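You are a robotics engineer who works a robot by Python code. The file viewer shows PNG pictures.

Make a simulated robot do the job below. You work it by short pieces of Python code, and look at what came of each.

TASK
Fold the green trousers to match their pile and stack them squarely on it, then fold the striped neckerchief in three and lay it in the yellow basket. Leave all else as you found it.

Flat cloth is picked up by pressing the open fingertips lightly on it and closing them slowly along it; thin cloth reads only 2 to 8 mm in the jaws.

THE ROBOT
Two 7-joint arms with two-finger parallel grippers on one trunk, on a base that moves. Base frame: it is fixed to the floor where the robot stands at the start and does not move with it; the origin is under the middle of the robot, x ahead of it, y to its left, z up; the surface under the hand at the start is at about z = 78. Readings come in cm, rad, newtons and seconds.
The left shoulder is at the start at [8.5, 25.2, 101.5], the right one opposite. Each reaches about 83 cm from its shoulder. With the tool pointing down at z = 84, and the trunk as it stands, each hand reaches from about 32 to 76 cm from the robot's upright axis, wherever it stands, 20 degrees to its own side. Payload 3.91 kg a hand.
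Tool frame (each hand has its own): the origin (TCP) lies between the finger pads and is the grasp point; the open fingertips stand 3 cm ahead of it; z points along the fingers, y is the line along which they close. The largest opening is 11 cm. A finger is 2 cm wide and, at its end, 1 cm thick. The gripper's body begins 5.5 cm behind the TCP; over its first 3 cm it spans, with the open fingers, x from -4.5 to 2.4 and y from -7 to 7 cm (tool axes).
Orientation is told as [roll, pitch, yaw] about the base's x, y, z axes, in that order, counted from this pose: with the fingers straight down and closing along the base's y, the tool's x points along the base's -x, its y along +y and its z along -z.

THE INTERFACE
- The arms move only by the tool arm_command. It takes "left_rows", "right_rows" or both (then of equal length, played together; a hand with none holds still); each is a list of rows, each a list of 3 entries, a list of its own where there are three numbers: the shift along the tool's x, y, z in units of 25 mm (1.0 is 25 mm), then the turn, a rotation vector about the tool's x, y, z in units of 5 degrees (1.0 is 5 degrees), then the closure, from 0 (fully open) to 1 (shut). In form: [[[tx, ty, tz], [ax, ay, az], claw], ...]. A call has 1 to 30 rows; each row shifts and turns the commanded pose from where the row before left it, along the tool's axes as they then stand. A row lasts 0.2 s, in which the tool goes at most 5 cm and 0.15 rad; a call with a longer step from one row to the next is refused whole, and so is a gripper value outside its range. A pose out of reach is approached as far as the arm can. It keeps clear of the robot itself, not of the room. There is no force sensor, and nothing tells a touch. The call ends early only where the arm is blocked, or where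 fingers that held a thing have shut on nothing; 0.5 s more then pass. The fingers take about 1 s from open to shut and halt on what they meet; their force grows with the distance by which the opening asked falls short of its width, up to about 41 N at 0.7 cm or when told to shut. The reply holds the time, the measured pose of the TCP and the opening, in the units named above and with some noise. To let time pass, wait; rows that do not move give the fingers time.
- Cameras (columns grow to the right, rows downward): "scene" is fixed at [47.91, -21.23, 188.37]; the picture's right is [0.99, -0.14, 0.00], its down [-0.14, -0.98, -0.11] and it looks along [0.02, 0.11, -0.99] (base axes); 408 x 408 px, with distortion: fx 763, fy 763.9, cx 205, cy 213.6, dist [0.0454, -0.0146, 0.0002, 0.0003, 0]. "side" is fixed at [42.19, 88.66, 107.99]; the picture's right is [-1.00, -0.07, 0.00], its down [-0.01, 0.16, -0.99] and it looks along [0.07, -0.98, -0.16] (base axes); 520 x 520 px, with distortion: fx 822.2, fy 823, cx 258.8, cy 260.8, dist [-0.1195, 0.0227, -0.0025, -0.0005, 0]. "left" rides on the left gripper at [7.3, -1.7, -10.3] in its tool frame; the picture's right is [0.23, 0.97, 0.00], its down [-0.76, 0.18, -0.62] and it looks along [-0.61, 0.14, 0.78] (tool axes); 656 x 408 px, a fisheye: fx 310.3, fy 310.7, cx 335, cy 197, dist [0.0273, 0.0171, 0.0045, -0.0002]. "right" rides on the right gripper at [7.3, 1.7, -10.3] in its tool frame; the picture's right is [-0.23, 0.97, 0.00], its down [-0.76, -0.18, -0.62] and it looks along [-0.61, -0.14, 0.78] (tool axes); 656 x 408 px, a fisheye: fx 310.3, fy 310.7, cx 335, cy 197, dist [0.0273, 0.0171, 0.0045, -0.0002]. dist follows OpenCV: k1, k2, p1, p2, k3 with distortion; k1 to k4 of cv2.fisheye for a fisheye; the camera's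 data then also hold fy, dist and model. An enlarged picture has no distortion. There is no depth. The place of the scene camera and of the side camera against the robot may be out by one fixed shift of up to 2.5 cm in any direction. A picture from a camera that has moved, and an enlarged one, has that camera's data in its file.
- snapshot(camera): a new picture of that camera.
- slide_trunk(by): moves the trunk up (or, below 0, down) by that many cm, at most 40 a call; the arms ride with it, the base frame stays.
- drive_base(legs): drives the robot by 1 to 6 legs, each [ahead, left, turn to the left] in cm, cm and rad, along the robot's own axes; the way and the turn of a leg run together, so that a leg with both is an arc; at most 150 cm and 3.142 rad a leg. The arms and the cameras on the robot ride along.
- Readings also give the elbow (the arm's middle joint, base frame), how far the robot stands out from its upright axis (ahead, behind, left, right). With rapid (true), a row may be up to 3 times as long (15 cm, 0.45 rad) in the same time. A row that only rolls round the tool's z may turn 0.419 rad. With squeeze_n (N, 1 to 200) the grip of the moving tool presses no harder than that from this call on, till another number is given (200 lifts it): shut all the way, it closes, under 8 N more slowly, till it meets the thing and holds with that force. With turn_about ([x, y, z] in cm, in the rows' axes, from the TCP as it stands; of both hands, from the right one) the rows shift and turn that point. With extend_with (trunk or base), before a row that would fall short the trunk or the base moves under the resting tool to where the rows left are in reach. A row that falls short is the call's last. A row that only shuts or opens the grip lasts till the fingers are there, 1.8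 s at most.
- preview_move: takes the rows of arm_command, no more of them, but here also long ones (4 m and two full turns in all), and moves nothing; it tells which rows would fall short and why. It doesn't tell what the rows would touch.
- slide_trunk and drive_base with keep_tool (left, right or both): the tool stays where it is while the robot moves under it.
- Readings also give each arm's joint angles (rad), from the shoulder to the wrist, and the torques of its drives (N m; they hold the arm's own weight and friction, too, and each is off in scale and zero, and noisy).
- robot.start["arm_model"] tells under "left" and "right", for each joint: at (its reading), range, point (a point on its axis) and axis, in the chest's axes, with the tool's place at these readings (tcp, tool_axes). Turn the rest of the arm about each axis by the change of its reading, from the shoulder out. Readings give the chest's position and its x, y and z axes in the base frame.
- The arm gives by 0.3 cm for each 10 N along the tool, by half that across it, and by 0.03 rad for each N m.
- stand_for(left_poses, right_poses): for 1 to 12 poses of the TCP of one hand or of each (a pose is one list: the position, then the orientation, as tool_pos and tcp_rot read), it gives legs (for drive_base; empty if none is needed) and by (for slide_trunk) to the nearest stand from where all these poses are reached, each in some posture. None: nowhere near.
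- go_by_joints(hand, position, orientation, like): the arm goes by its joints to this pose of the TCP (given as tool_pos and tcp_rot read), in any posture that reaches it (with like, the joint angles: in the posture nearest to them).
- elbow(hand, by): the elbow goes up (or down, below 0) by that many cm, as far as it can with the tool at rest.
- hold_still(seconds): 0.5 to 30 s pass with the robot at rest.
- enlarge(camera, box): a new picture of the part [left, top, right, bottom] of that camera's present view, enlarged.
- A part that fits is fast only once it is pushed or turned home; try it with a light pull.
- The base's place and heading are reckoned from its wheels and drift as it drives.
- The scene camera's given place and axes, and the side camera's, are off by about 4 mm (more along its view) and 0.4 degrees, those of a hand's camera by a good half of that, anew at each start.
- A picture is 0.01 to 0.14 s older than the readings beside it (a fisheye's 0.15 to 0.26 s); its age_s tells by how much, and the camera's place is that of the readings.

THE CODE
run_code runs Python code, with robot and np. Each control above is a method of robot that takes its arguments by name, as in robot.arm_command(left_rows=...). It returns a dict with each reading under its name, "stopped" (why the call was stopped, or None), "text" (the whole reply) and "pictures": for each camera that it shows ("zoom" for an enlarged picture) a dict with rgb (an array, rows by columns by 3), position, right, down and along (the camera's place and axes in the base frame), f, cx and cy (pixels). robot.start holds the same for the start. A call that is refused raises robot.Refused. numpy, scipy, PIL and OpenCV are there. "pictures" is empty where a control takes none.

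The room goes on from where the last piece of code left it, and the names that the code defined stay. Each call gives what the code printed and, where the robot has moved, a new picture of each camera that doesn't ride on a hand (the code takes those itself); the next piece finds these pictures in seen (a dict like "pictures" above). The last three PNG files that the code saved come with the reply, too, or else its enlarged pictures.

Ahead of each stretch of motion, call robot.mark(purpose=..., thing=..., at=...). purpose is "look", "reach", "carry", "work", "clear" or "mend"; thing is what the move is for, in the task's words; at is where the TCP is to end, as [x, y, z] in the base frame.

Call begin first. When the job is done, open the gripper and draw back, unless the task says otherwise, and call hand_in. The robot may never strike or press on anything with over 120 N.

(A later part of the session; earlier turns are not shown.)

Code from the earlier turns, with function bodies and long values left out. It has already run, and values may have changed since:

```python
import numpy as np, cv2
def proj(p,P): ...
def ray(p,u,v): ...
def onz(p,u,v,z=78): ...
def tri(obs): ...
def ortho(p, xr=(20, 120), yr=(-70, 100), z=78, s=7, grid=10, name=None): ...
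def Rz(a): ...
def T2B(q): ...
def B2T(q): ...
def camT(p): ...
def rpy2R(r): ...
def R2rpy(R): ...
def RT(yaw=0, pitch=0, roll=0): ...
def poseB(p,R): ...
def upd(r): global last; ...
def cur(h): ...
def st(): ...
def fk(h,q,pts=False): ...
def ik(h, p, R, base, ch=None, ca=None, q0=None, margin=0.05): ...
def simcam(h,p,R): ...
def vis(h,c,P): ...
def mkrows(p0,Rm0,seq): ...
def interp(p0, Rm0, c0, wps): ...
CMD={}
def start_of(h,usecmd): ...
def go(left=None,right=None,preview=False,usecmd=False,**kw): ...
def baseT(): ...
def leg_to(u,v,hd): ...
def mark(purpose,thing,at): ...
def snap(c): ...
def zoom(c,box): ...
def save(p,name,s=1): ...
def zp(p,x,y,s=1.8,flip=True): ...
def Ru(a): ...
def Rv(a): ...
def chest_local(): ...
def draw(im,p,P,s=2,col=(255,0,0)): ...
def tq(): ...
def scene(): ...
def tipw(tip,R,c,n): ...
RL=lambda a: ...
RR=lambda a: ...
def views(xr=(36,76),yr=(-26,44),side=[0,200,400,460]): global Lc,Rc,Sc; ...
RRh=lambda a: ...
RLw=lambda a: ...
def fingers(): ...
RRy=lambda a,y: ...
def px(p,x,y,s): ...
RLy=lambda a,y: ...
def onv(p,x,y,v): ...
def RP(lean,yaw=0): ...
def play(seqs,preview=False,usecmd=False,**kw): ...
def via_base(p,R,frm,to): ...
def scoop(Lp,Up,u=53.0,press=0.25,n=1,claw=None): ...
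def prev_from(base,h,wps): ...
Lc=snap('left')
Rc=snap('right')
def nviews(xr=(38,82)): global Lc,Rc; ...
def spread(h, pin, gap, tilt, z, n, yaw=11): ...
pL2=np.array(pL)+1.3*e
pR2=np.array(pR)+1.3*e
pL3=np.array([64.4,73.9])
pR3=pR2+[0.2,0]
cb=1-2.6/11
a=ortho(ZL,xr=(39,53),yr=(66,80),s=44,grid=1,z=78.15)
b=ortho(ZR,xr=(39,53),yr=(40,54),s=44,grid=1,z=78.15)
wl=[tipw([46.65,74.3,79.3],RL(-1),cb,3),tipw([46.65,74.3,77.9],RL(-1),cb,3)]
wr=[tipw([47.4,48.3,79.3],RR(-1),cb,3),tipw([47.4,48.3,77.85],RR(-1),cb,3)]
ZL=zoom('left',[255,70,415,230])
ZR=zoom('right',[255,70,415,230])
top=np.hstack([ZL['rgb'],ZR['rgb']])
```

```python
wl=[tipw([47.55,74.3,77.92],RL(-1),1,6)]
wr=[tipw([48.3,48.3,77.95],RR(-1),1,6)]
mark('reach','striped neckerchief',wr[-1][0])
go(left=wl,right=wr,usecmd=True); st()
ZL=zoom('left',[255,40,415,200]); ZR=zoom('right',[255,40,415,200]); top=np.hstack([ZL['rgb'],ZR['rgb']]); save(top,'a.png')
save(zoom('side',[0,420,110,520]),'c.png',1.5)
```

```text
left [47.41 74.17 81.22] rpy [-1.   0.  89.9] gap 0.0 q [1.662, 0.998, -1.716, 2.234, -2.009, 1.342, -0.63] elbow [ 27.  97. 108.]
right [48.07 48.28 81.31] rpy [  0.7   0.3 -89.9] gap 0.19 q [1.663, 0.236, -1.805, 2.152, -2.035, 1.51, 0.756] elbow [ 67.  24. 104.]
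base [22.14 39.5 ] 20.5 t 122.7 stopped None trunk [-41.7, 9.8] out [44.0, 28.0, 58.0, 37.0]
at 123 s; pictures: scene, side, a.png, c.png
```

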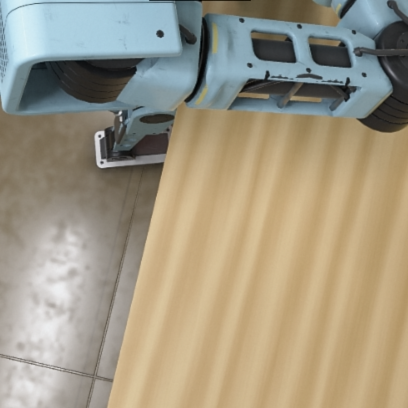

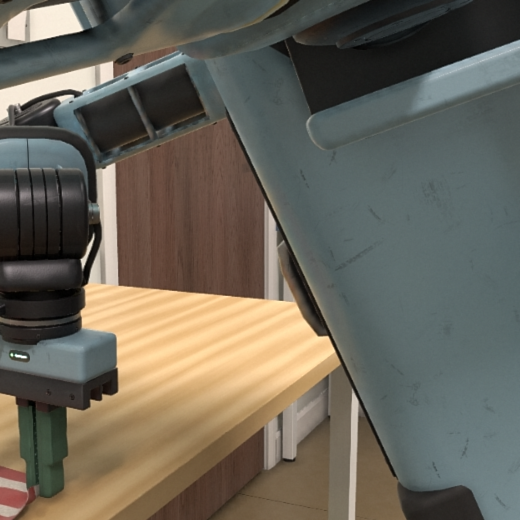

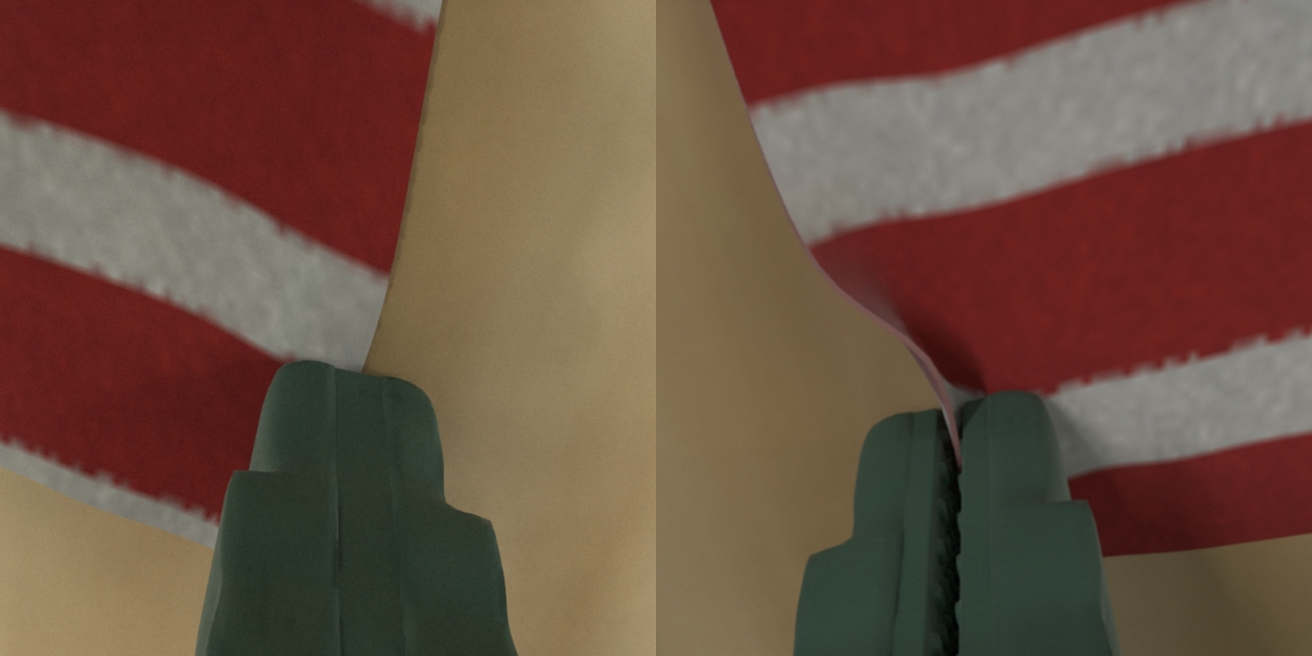

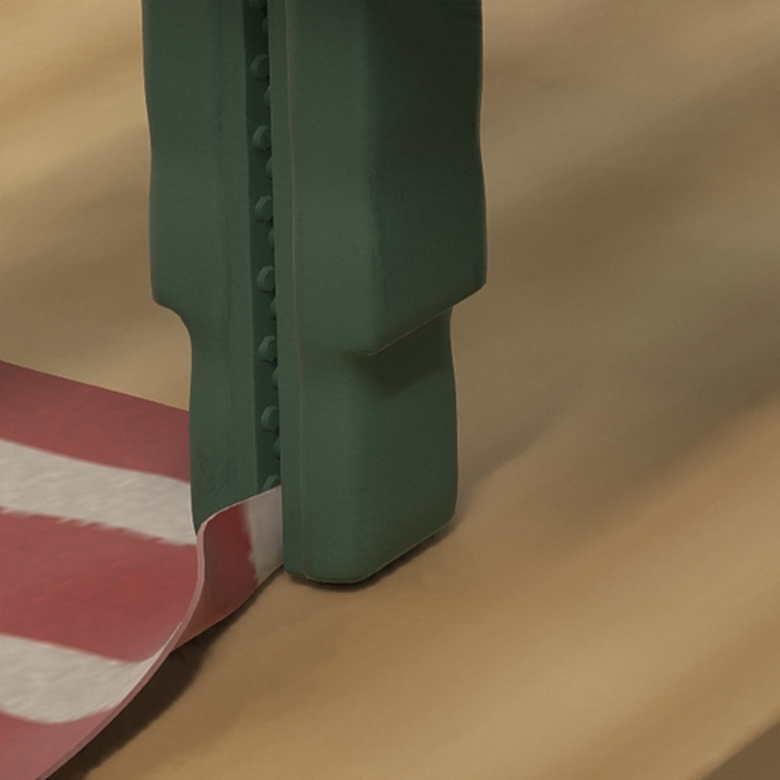

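```python
cb2=1-3.0/11
wl=[tipw([47.6,74.3,79.4],RL(0),0.95,2),tipw([47.9,74.3,80.3],RL(0),cb2,3)]
mark('mend','striped neckerchief',wl[-1][0])
go(left=wl,usecmd=True); st()
ZL=zoom('left',[215,0,455,240]); save(ZL,'a.png',1.3)
save(ortho(ZL,xr=(41,55),yr=(66,80),s=44,grid=1,z=78.15),'b.png')
```

```text
left [47.91 74.31 83.4 ] rpy [-0.1 -0.2 89.9] gap 2.98 q [1.703, 0.997, -1.684, 2.244, -1.939, 1.393, -0.641] elbow [ 28.  97. 109.]
right [48.13 48.32 81.31] rpy [  0.7   0.3 -89.9] gap 0.19 q [1.663, 0.236, -1.805, 2.152, -2.035, 1.51, 0.756] elbow [ 67.  24. 104.]
base [22.14 39.5 ] 20.5 t 124.0 stopped None trunk [-41.7, 9.8] out [44.0, 28.0, 58.0, 37.0]
at 124 s; pictures: scene, side, a.png, b.png
```

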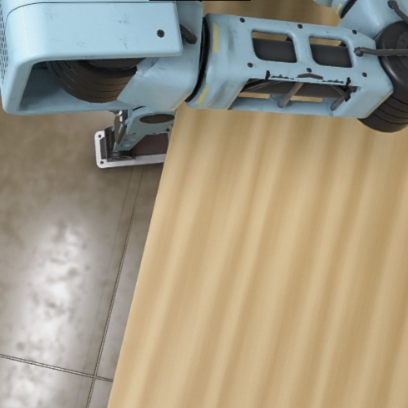

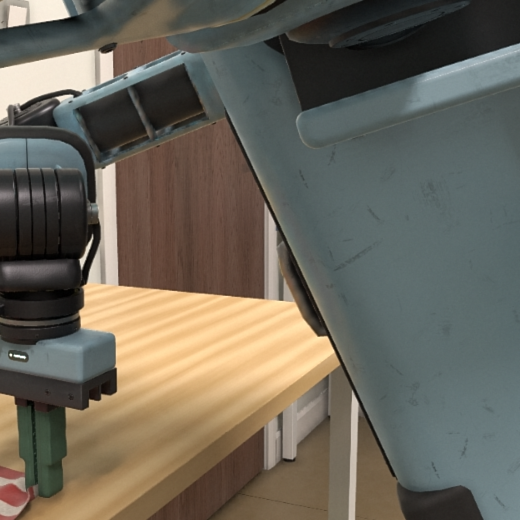

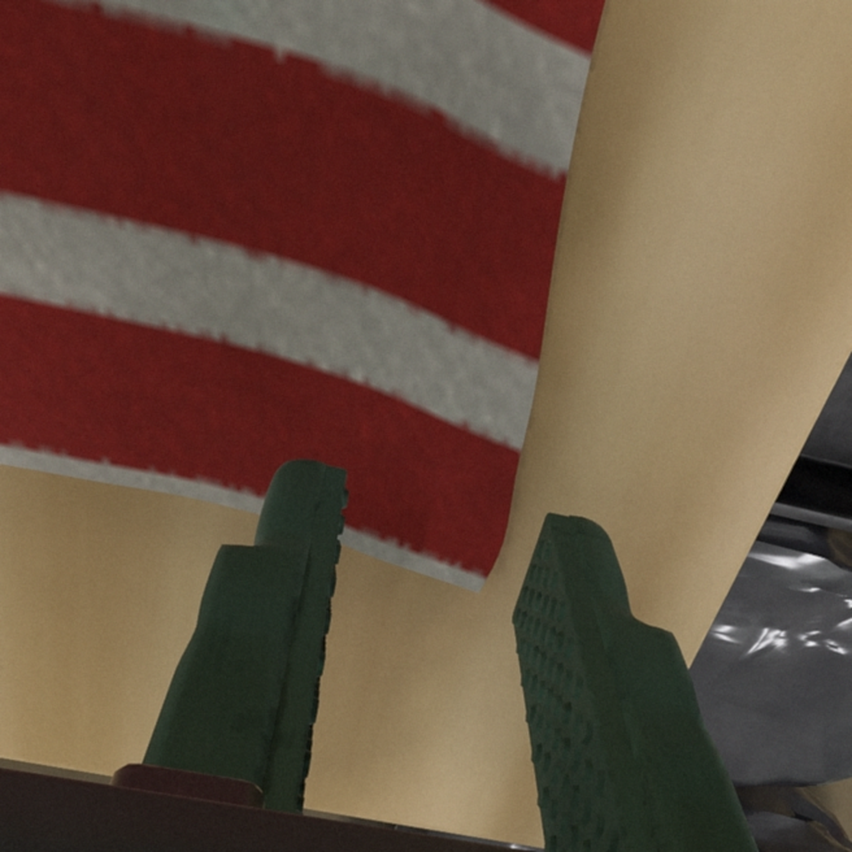

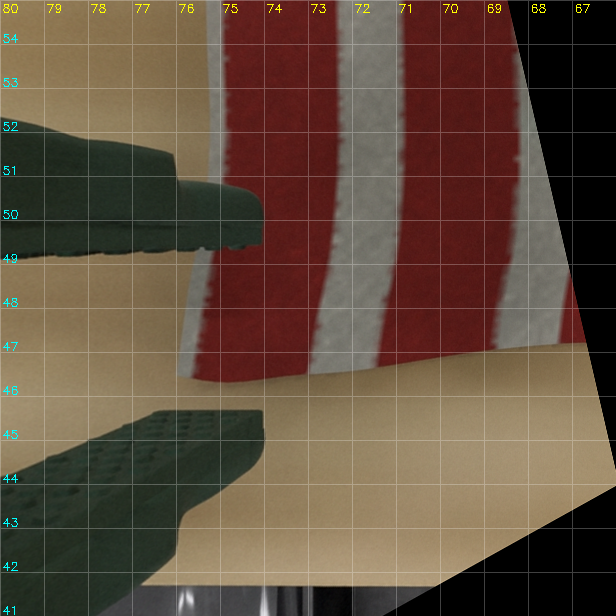

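```python
wl=[tipw([47.7,73.8,77.85],RL(-0.2),cb2,4),tipw([47.7,73.8,77.85],RL(-0.2),cb2,1),tipw([48.75,73.8,77.85],RL(-0.2),1,7)]
mark('mend','striped neckerchief',wl[-1][0])
go(left=wl,usecmd=True); st()
ZL=zoom('left',[255,40,415,200]); save(ZL,'c.png'); nviews()
```

```text
left [48.64 73.71 81.25] rpy [-0.4 -0.2 90. ] gap 0.25 q [1.676, 0.951, -1.721, 2.192, -1.988, 1.349, -0.625] elbow [ 29.  96. 108.]
right [48.13 48.31 81.31] rpy [  0.8   0.3 -89.9] gap 0.19 q [1.662, 0.236, -1.806, 2.149, -2.039, 1.508, 0.756] elbow [ 67.  24. 104.]
base [22.14 39.5 ] 20.5 t 127.2 stopped None trunk [-41.7, 9.8] out [44.0, 28.0, 57.0, 37.0]
at 127 s; pictures: scene, side, c.png, b.png, a.png
```

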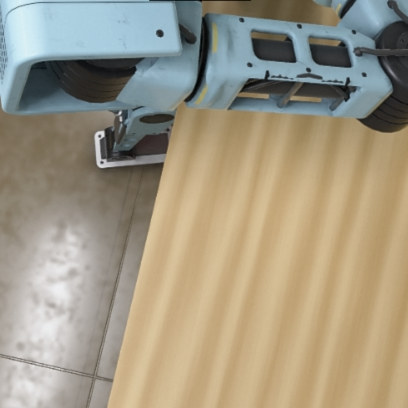

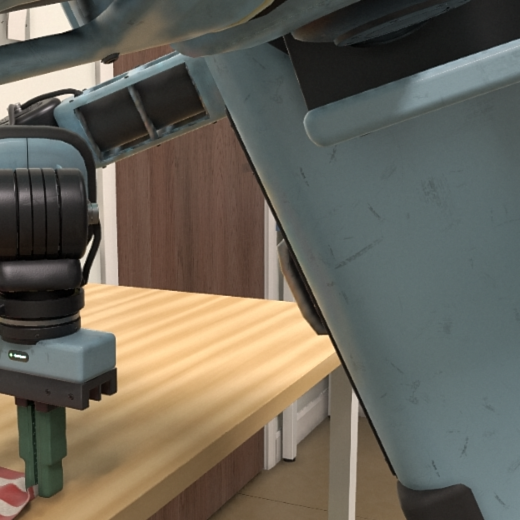

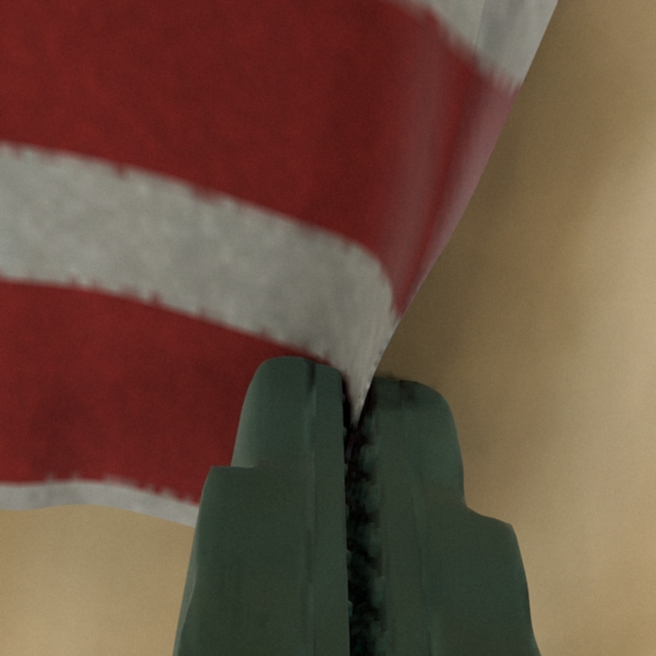

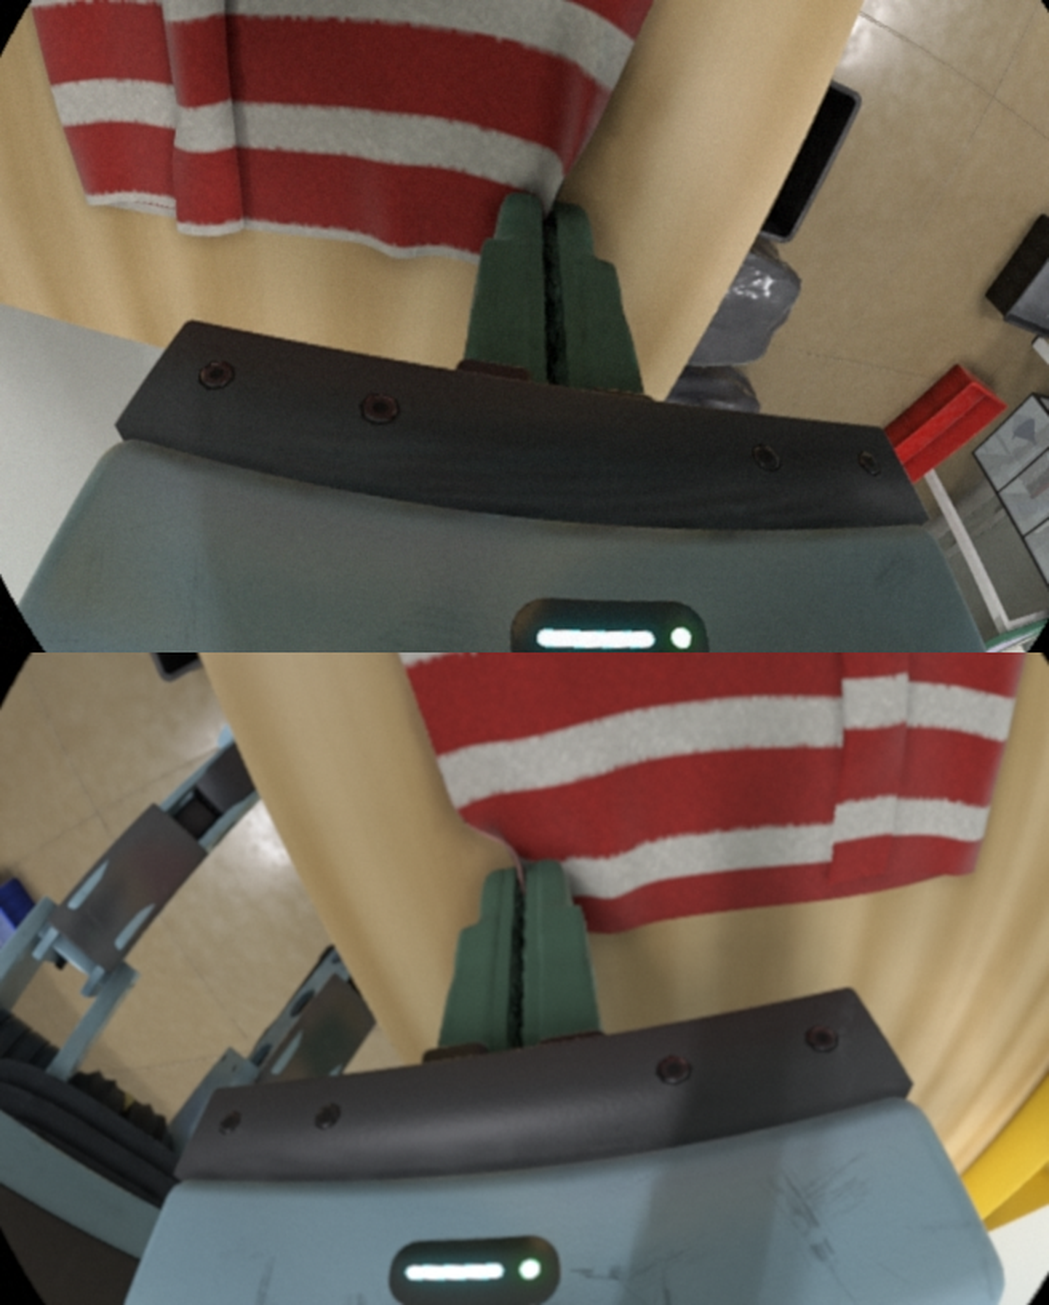

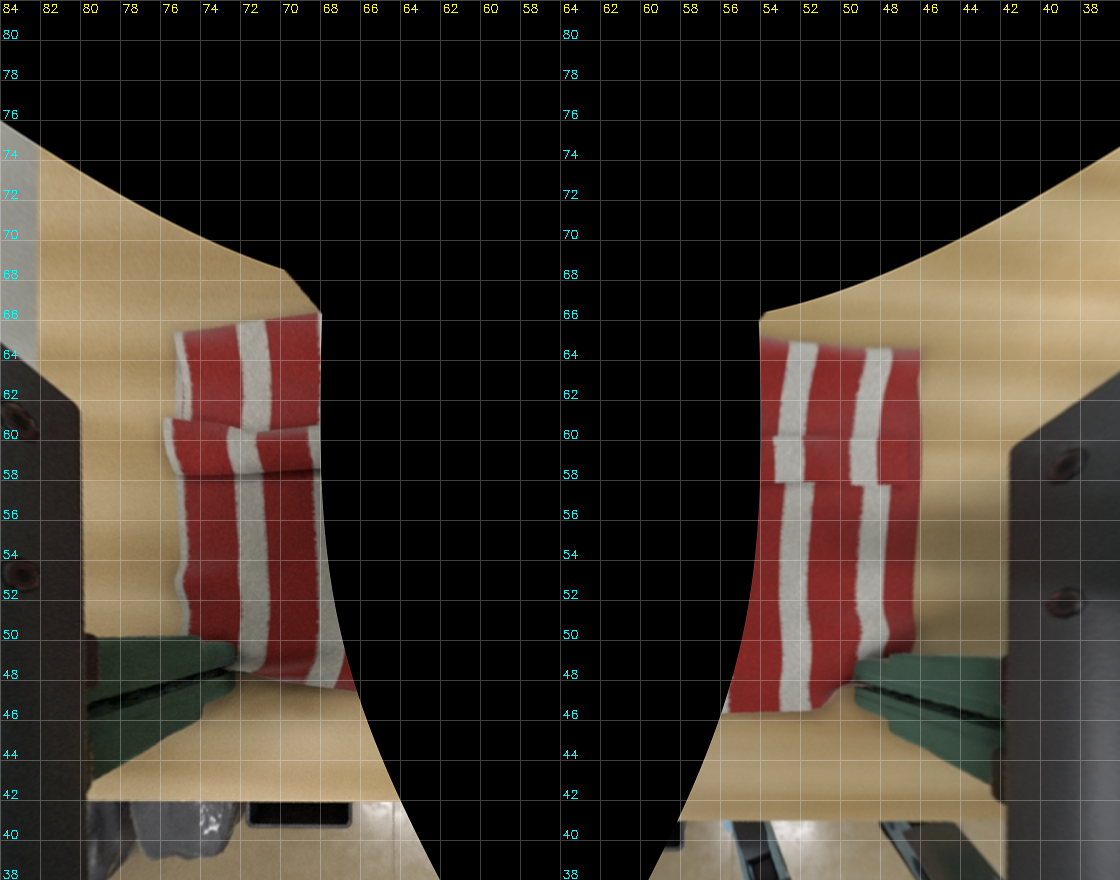

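```python
st()
print(CMD)
nviews()
```

```text
left [48.64 73.71 81.25] rpy [-0.4 -0.2 90. ] gap 0.25 q [1.676, 0.951, -1.721, 2.192, -1.988, 1.349, -0.625] elbow [ 29.  96. 108.]
right [48.13 48.31 81.31] rpy [  0.8   0.3 -89.9] gap 0.19 q [1.662, 0.236, -1.806, 2.149, -2.039, 1.508, 0.756] elbow [ 67.  24. 104.]
base [22.14 39.5 ] 20.5 t 127.2 stopped None trunk [-41.7, 9.8] out [44.0, 28.0, 57.0, 37.0]
{'right': (array([48.24764278, 48.3       , 80.94954309]), array([[ 0.        ,  0.9998477 ,  0.01745241],
       [ 1.        ,  0.        ,  0.        ],
       [ 0.        ,  0.01745241, -0.9998477 ]])), 'left': (array([48.73952805, 73.8       , 80.84998172]), array([[-1.66533454e-16, -9.99993908e-01,  3.49065142e-03],
       [-1.00000000e+00,  1.66533454e-16, -2.16840434e-19],
       [-2.16840434e-19, -3.49065142e-03, -9.99993908e-01]]))}
at 127 s; pictures: b.png, a.png
```

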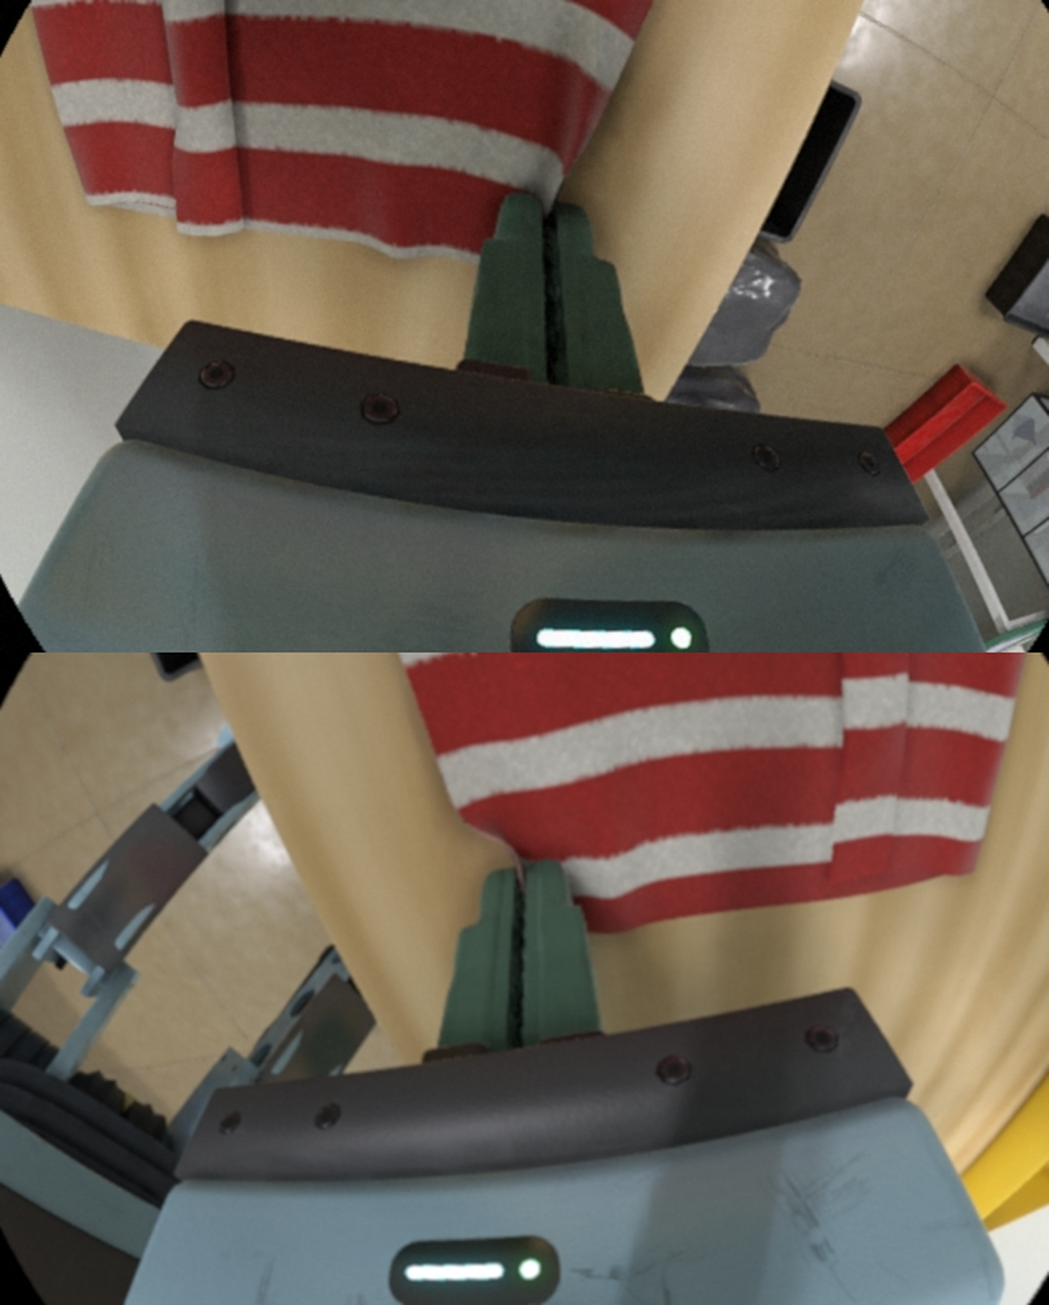

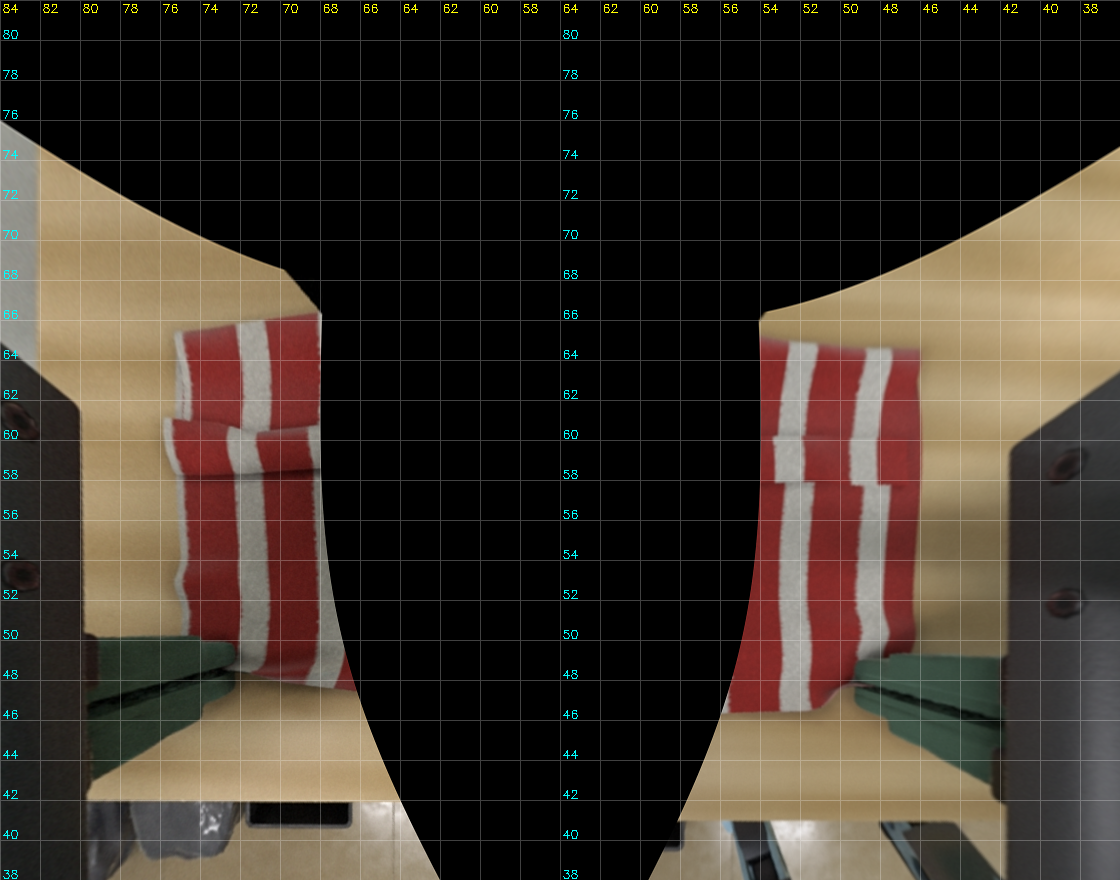

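```python
mark('work','striped neckerchief',[62.5,61,82])
L=[tipw([49.5,73.85,80.8],RL(3),1,3),tipw([52,73.95,83.3],RL(8),1,3),tipw([55.4,73.95,84.3],RL(15),1,3)]
R_=[tipw([49.1,48.2,81.1],RR(3),1,3),tipw([51.8,48.1,83.8],RR(8),1,3),tipw([55.3,48.1,84.9],RR(15),1,3)]
for a in (28,35,40):
    L2=L+[tipw([59.3,73.95,83],RL(23),1,3),tipw([62.5,73.95,79.6],RL(a),1,4),tipw([66,73.95,79.4],RL(a),0.8,3)]
    R2=R_+[tipw([59.6,48.1,83.4],RR(23),1,3),tipw([63.2,48.1,79.6],RR(a),1,4),tipw([66.5,48.1,79.4],RR(a),0.8,3)]
    try: print(a,go(left=L2,right=R2,usecmd=True,preview=True))
    except Exception as e: print(a,e)
go(left=L,right=R_,usecmd=True)
st(); nviews()
```

```text
left 19 max step 1.63 max turn 2.7
right 19 max step 1.8 max turn 2.7
every row is in reach
28 None
left 19 max step 1.61 max turn 3.0
right 19 max step 1.78 max turn 3.0
every row is in reach
35 None
left 19 max step 1.61 max turn 4.3
right 19 max step 1.77 max turn 4.3
left hand would fall short: row 19 (row 19: the arm is stretched; short by 0.8 cm and 0.0 rad; the last pose is in reach with the trunk moved by -15.0 cm; with extend_with the robot looks for a place from which the rows are in reach)
40 None
left [56.15 73.9  87.26] rpy [15.1  0.  90. ] gap 0.22 q [1.815, 0.705, -1.62, 1.803, -1.574, 1.63, -0.822] elbow [ 37.  93. 110.]
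right [56.09 48.07 87.89] rpy [-15.3  -0.1 -89.9] gap 0.19 q [1.744, 0.429, -1.58, 1.981, -1.583, 1.471, 0.328] elbow [ 69.  18. 107.]
base [22.14 39.5 ] 20.5 t 129.5 stopped None trunk [-41.7, 9.8] out [54.0, 28.0, 51.0, 42.0]
at 130 s; pictures: scene, side, b.png, a.png
```

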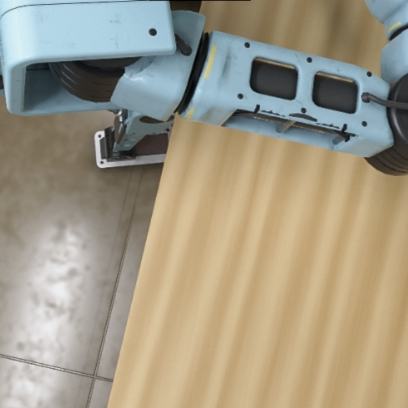

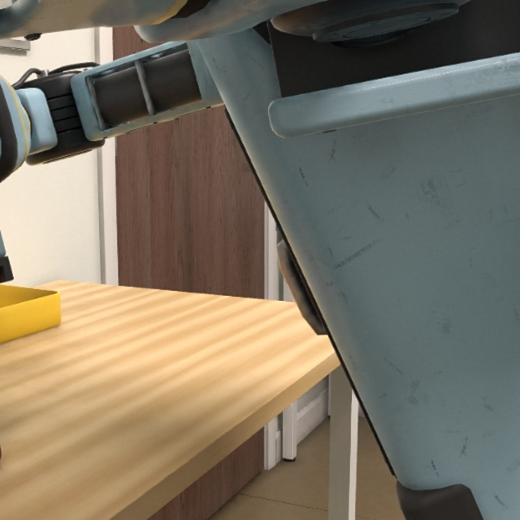

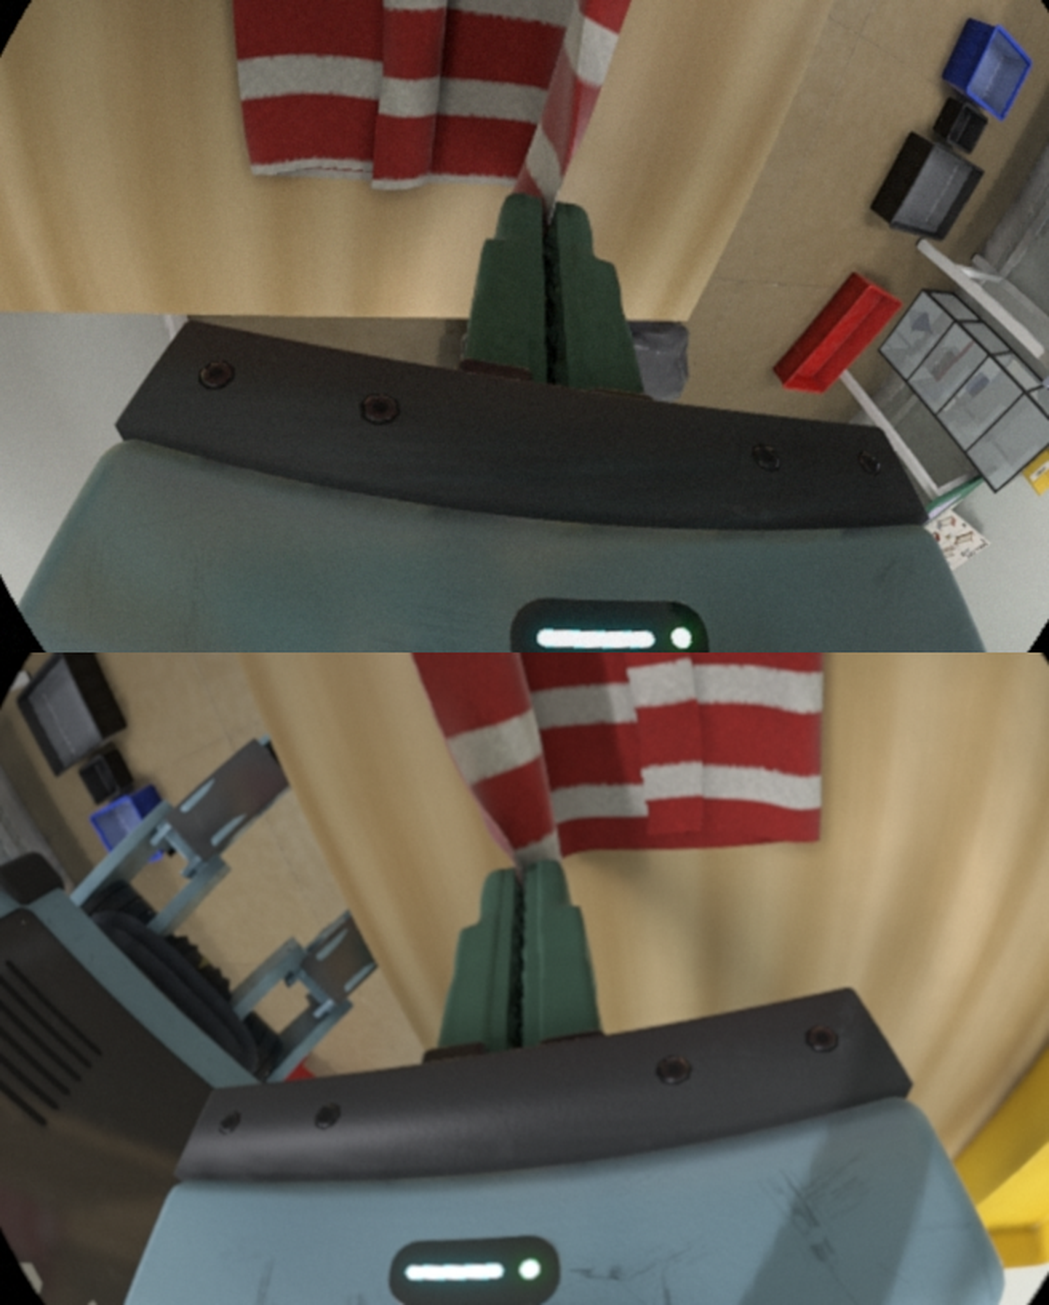

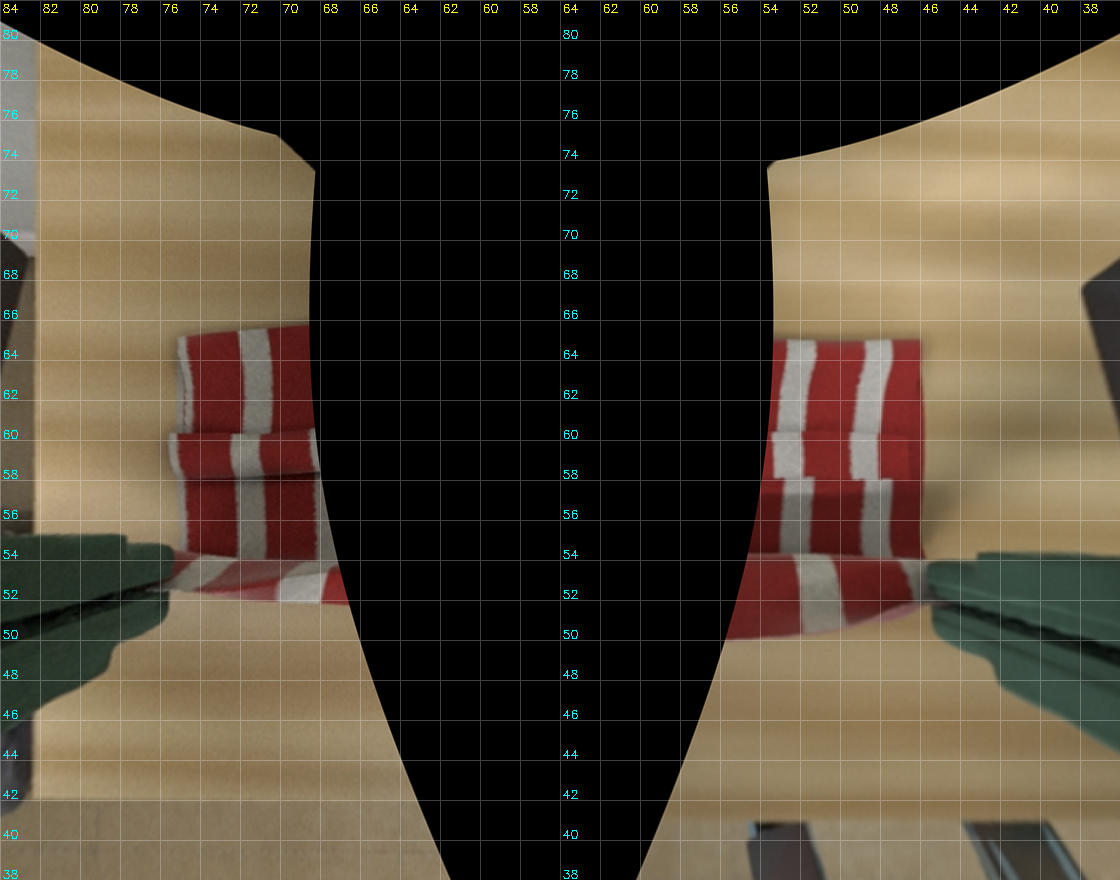

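```python
Zl=zoom('left',[260,0,440,180]); Zr=zoom('right',[220,0,400,180]); save(np.hstack([Zl['rgb'],Zr['rgb']]),'a.png')
print(Zl['rgb'].shape)
for h,c in (('left',Lc),('right',Rc)): print(h,np.round(c['position'],1),np.round(c['along'],2))
```

```text
(656, 656, 3)
left [60.5 66.6 96.8] [-0.34  0.61 -0.72]
right [60.3 55.4 97.3] [-0.34 -0.61 -0.72]
at 130 s; pictures: a.png
```

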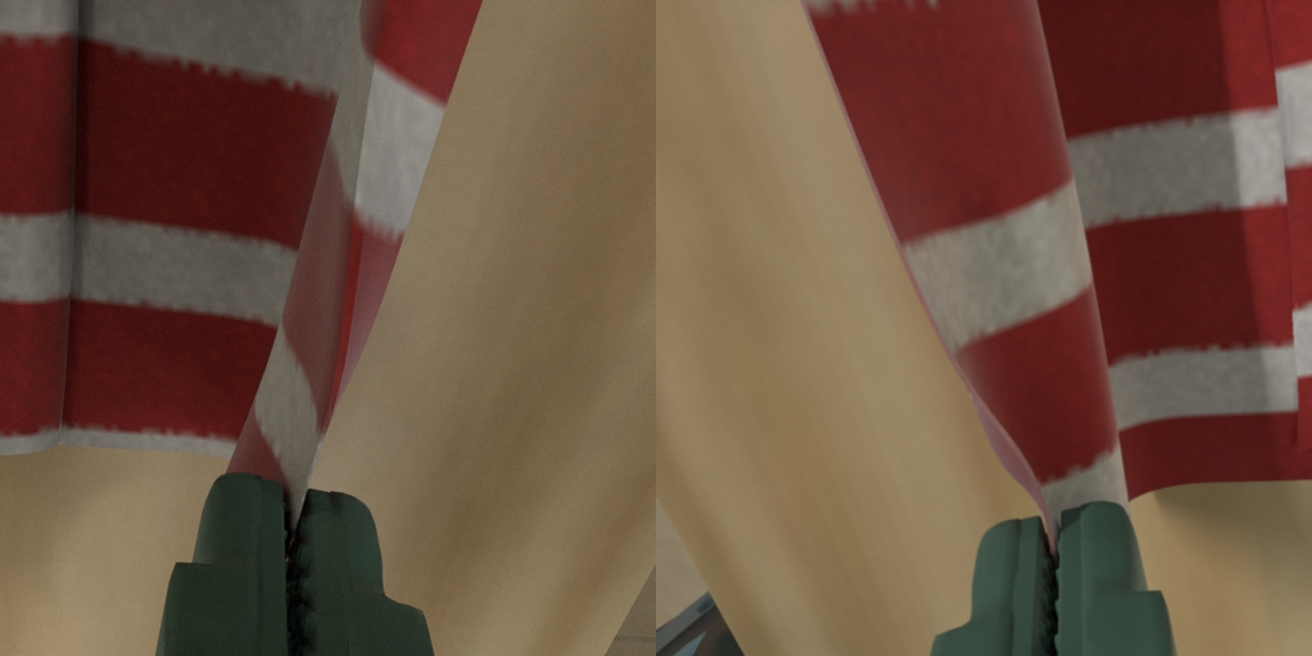

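```python
tq()
for a in (45,55,65):
    L=[tipw([57.5,74.2,83.9],RL(a),1,7)]; R_=[tipw([57.6,47.85,84.4],RR(a),1,7)]
    L2=L+[tipw([60.3,74.2,82.3],RL(a-8),1,3),tipw([62.5,74.2,79.8],RL(38),1,4)]
    R2=R_+[tipw([60.8,47.85,82.6],RR(a-8),1,3),tipw([63.2,47.85,79.8],RR(38),1,4)]
    try: go(left=L2,right=R2,usecmd=True,preview=True)
    except Exception as e: print(a,e)
```

```text
tqL [17.47, 1.12, 7.47, 3.17, -0.08, 0.12, 0.19] 
tqR [20.34, -0.89, 8.95, 0.48, 0.3, 0.11, 0.09]
left 14 max step 1.02 max turn 4.3
right 14 max step 1.19 max turn 4.3
every row is in reach
left 14 max step 1.03 max turn 5.7
right 14 max step 1.21 max turn 5.7
every row is in reach
left 14 max step 1.06 max turn 7.1
right 14 max step 1.24 max turn 7.1
left hand would fall short: row 7 (row 7: joint 3, 6 at its end (1 is at the shoulder); short by 0.4 cm and 0.07 rad; another posture of the arm reaches the last pose; with extend_with the robot looks for a place from which the rows are in reach)
at 130 s; pictures: scene, side
```

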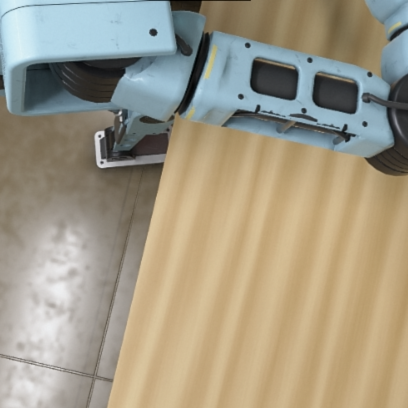

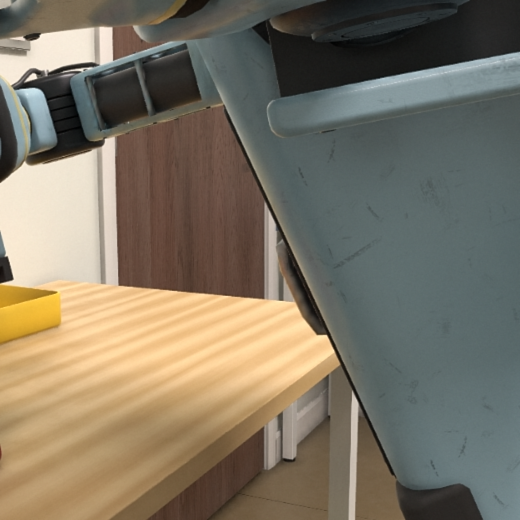

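```python
a=52
L=[tipw([57.5,74.2,83.9],RL(a),1,7)]; R_=[tipw([57.6,47.85,84.4],RR(a),1,7)]
go(left=L,right=R_,usecmd=True); st(); tq(); nviews()
```

```text
left [59.91 74.21 85.86] rpy [52.2 -0.1 90.1] gap 0.22 q [1.885, 0.229, -1.991, 0.951, -1.098, 1.997, -1.215] elbow [ 48.  81. 110.]
right [59.99 47.84 86.25] rpy [-52.3   0.  -89.9] gap 0.19 q [1.567, 0.407, -1.447, 1.45, -1.068, 1.646, -0.188] elbow [ 67.  18. 102.]
base [22.14 39.5 ] 20.5 t 131.7 stopped None trunk [-41.7, 9.8] out [68.0, 28.0, 38.0, 43.0]
tqL [20.72, 0.95, 4.7, 0.64, -0.28, 0.75, 0.18] 
tqR [22.86, -0.6, 8.06, 1.78, 0.77, 0.34, 0.1]
at 132 s; pictures: scene, side, b.png, a.png
```

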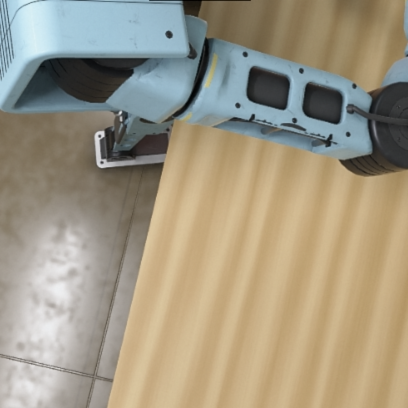

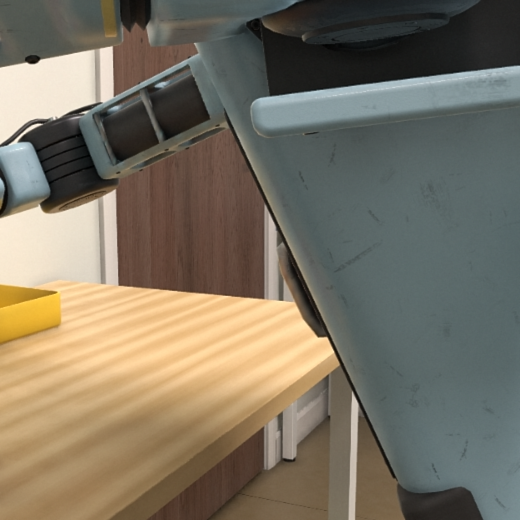

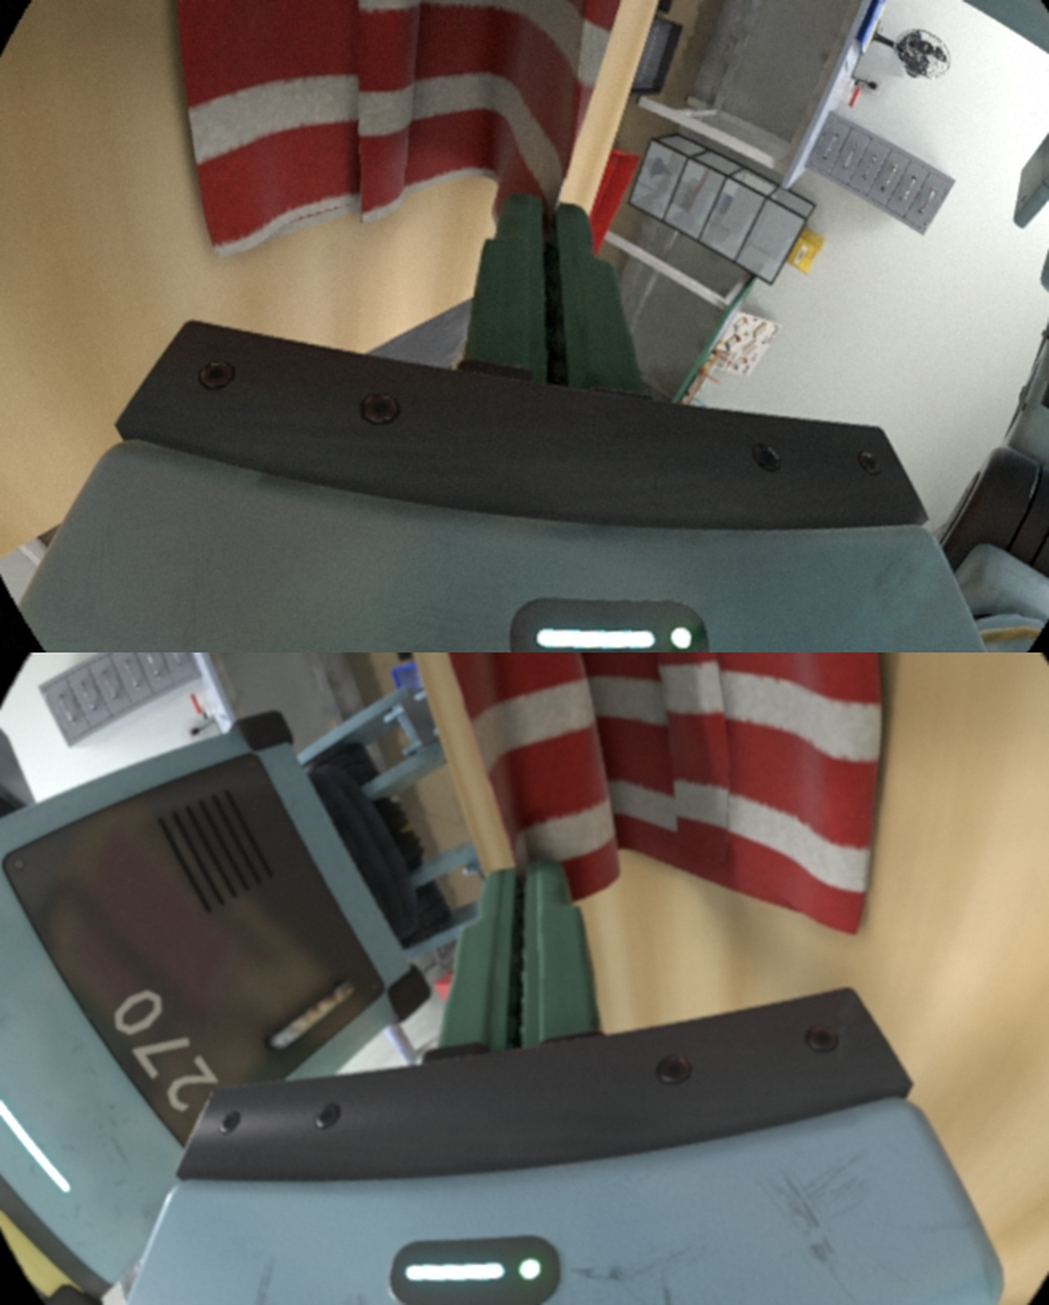

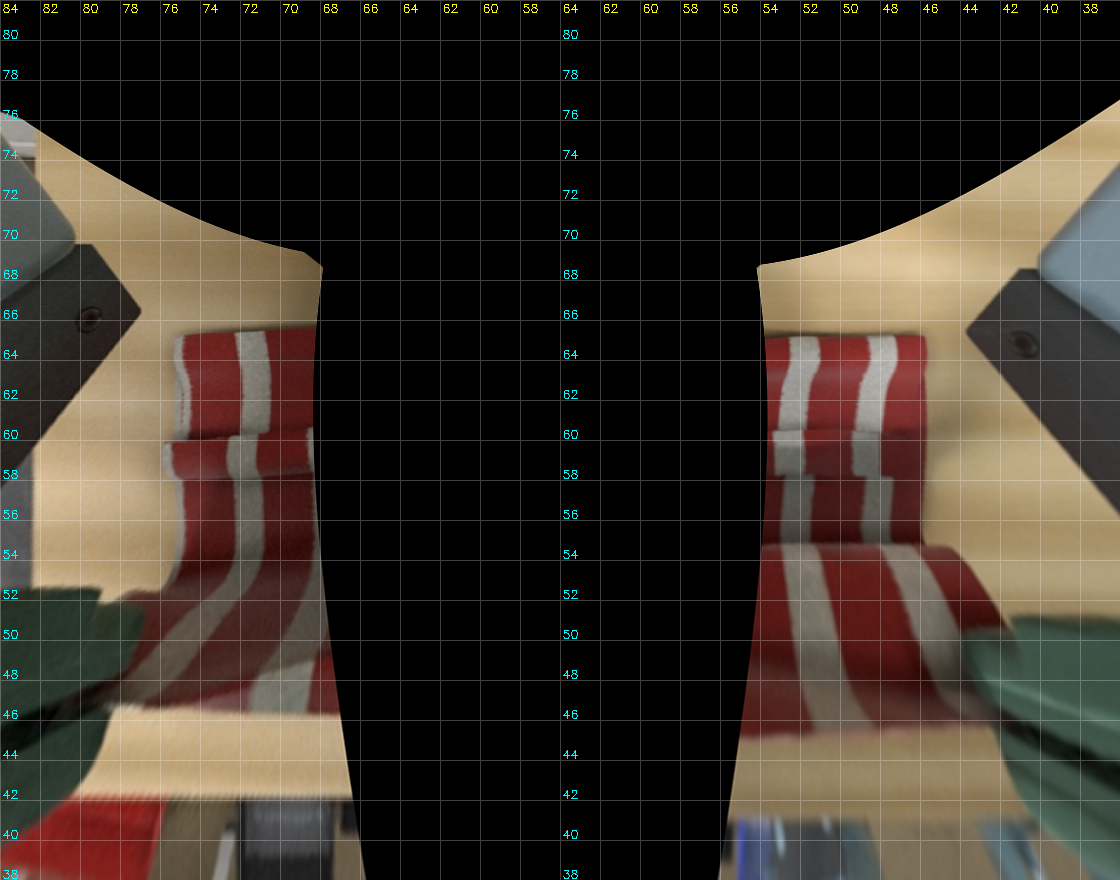

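```python
Zl=zoom('left',[250,0,430,180]); Zr=zoom('right',[240,0,420,180])
im=np.hstack([Zl['rgb'],Zr['rgb']]); im=(255*(im/255.)**0.7).astype(np.uint8); save(im,'a.png')
Lc=snap('left');Rc=snap('right')
for h,c in (('left',Lc),('right',Rc)): print(h,np.round(c['position'],1),np.round(c['along'],2))
```

```text
left [69.  66.8 90.7] [-0.7   0.61 -0.37]
right [69.1 55.1 91.1] [-0.7  -0.61 -0.37]
at 132 s; pictures: a.png
```

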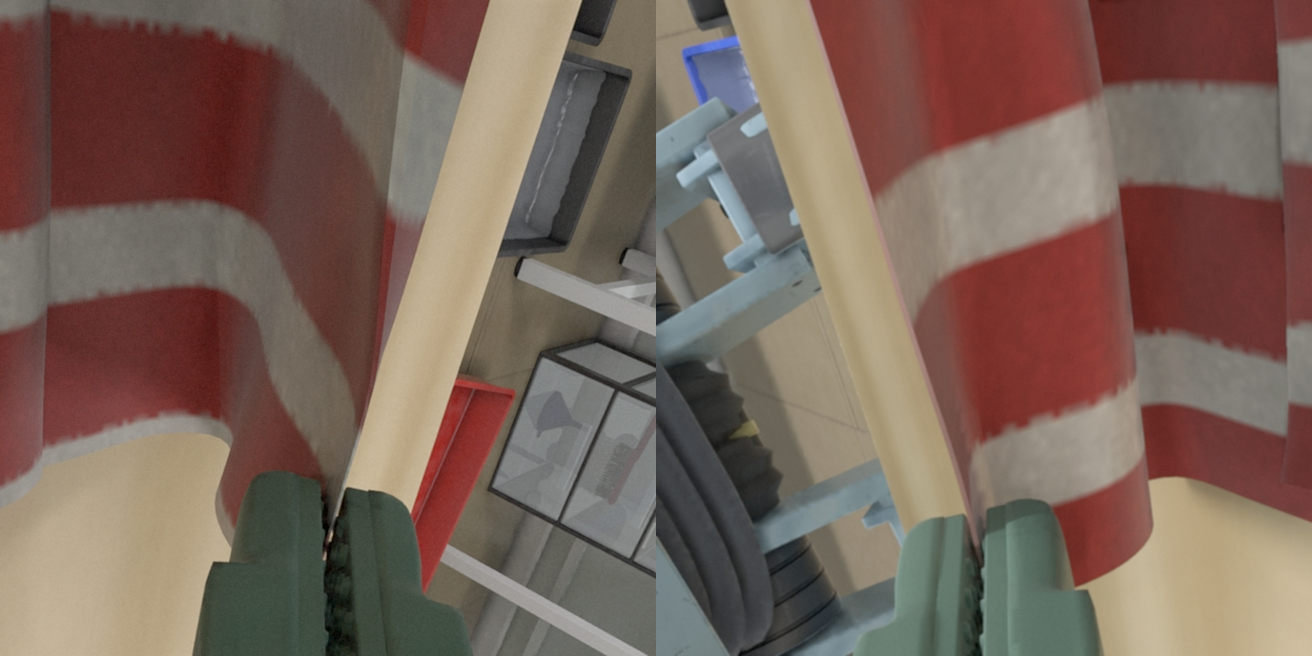

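```python
L=[tipw([60.6,74.2,82.9],RL(47),1,3),tipw([62.8,74.2,81.4],RL(42),1,3)]
R_=[tipw([61.0,47.85,83.2],RR(47),1,3),tipw([63.4,47.85,81.4],RR(42),1,3)]
go(left=L,right=R_,usecmd=True); st(); nviews()
```

```text
left [64.76 74.19 83.65] rpy [42.   0.1 90.1] gap 0.22 q [1.871, 0.106, -2.053, 0.71, -1.119, 1.866, -1.363] elbow [ 49.  78. 110.]
right [65.37 47.81 83.66] rpy [-42.2  -0.1 -89.9] gap 0.19 q [1.607, 0.377, -1.48, 1.312, -1.21, 1.639, -0.3] elbow [ 67.  19. 103.]
base [22.14 39.5 ] 20.5 t 133.7 stopped None trunk [-41.7, 9.8] out [70.0, 28.0, 34.0, 42.0]
at 134 s; pictures: scene, side, b.png, a.png
```

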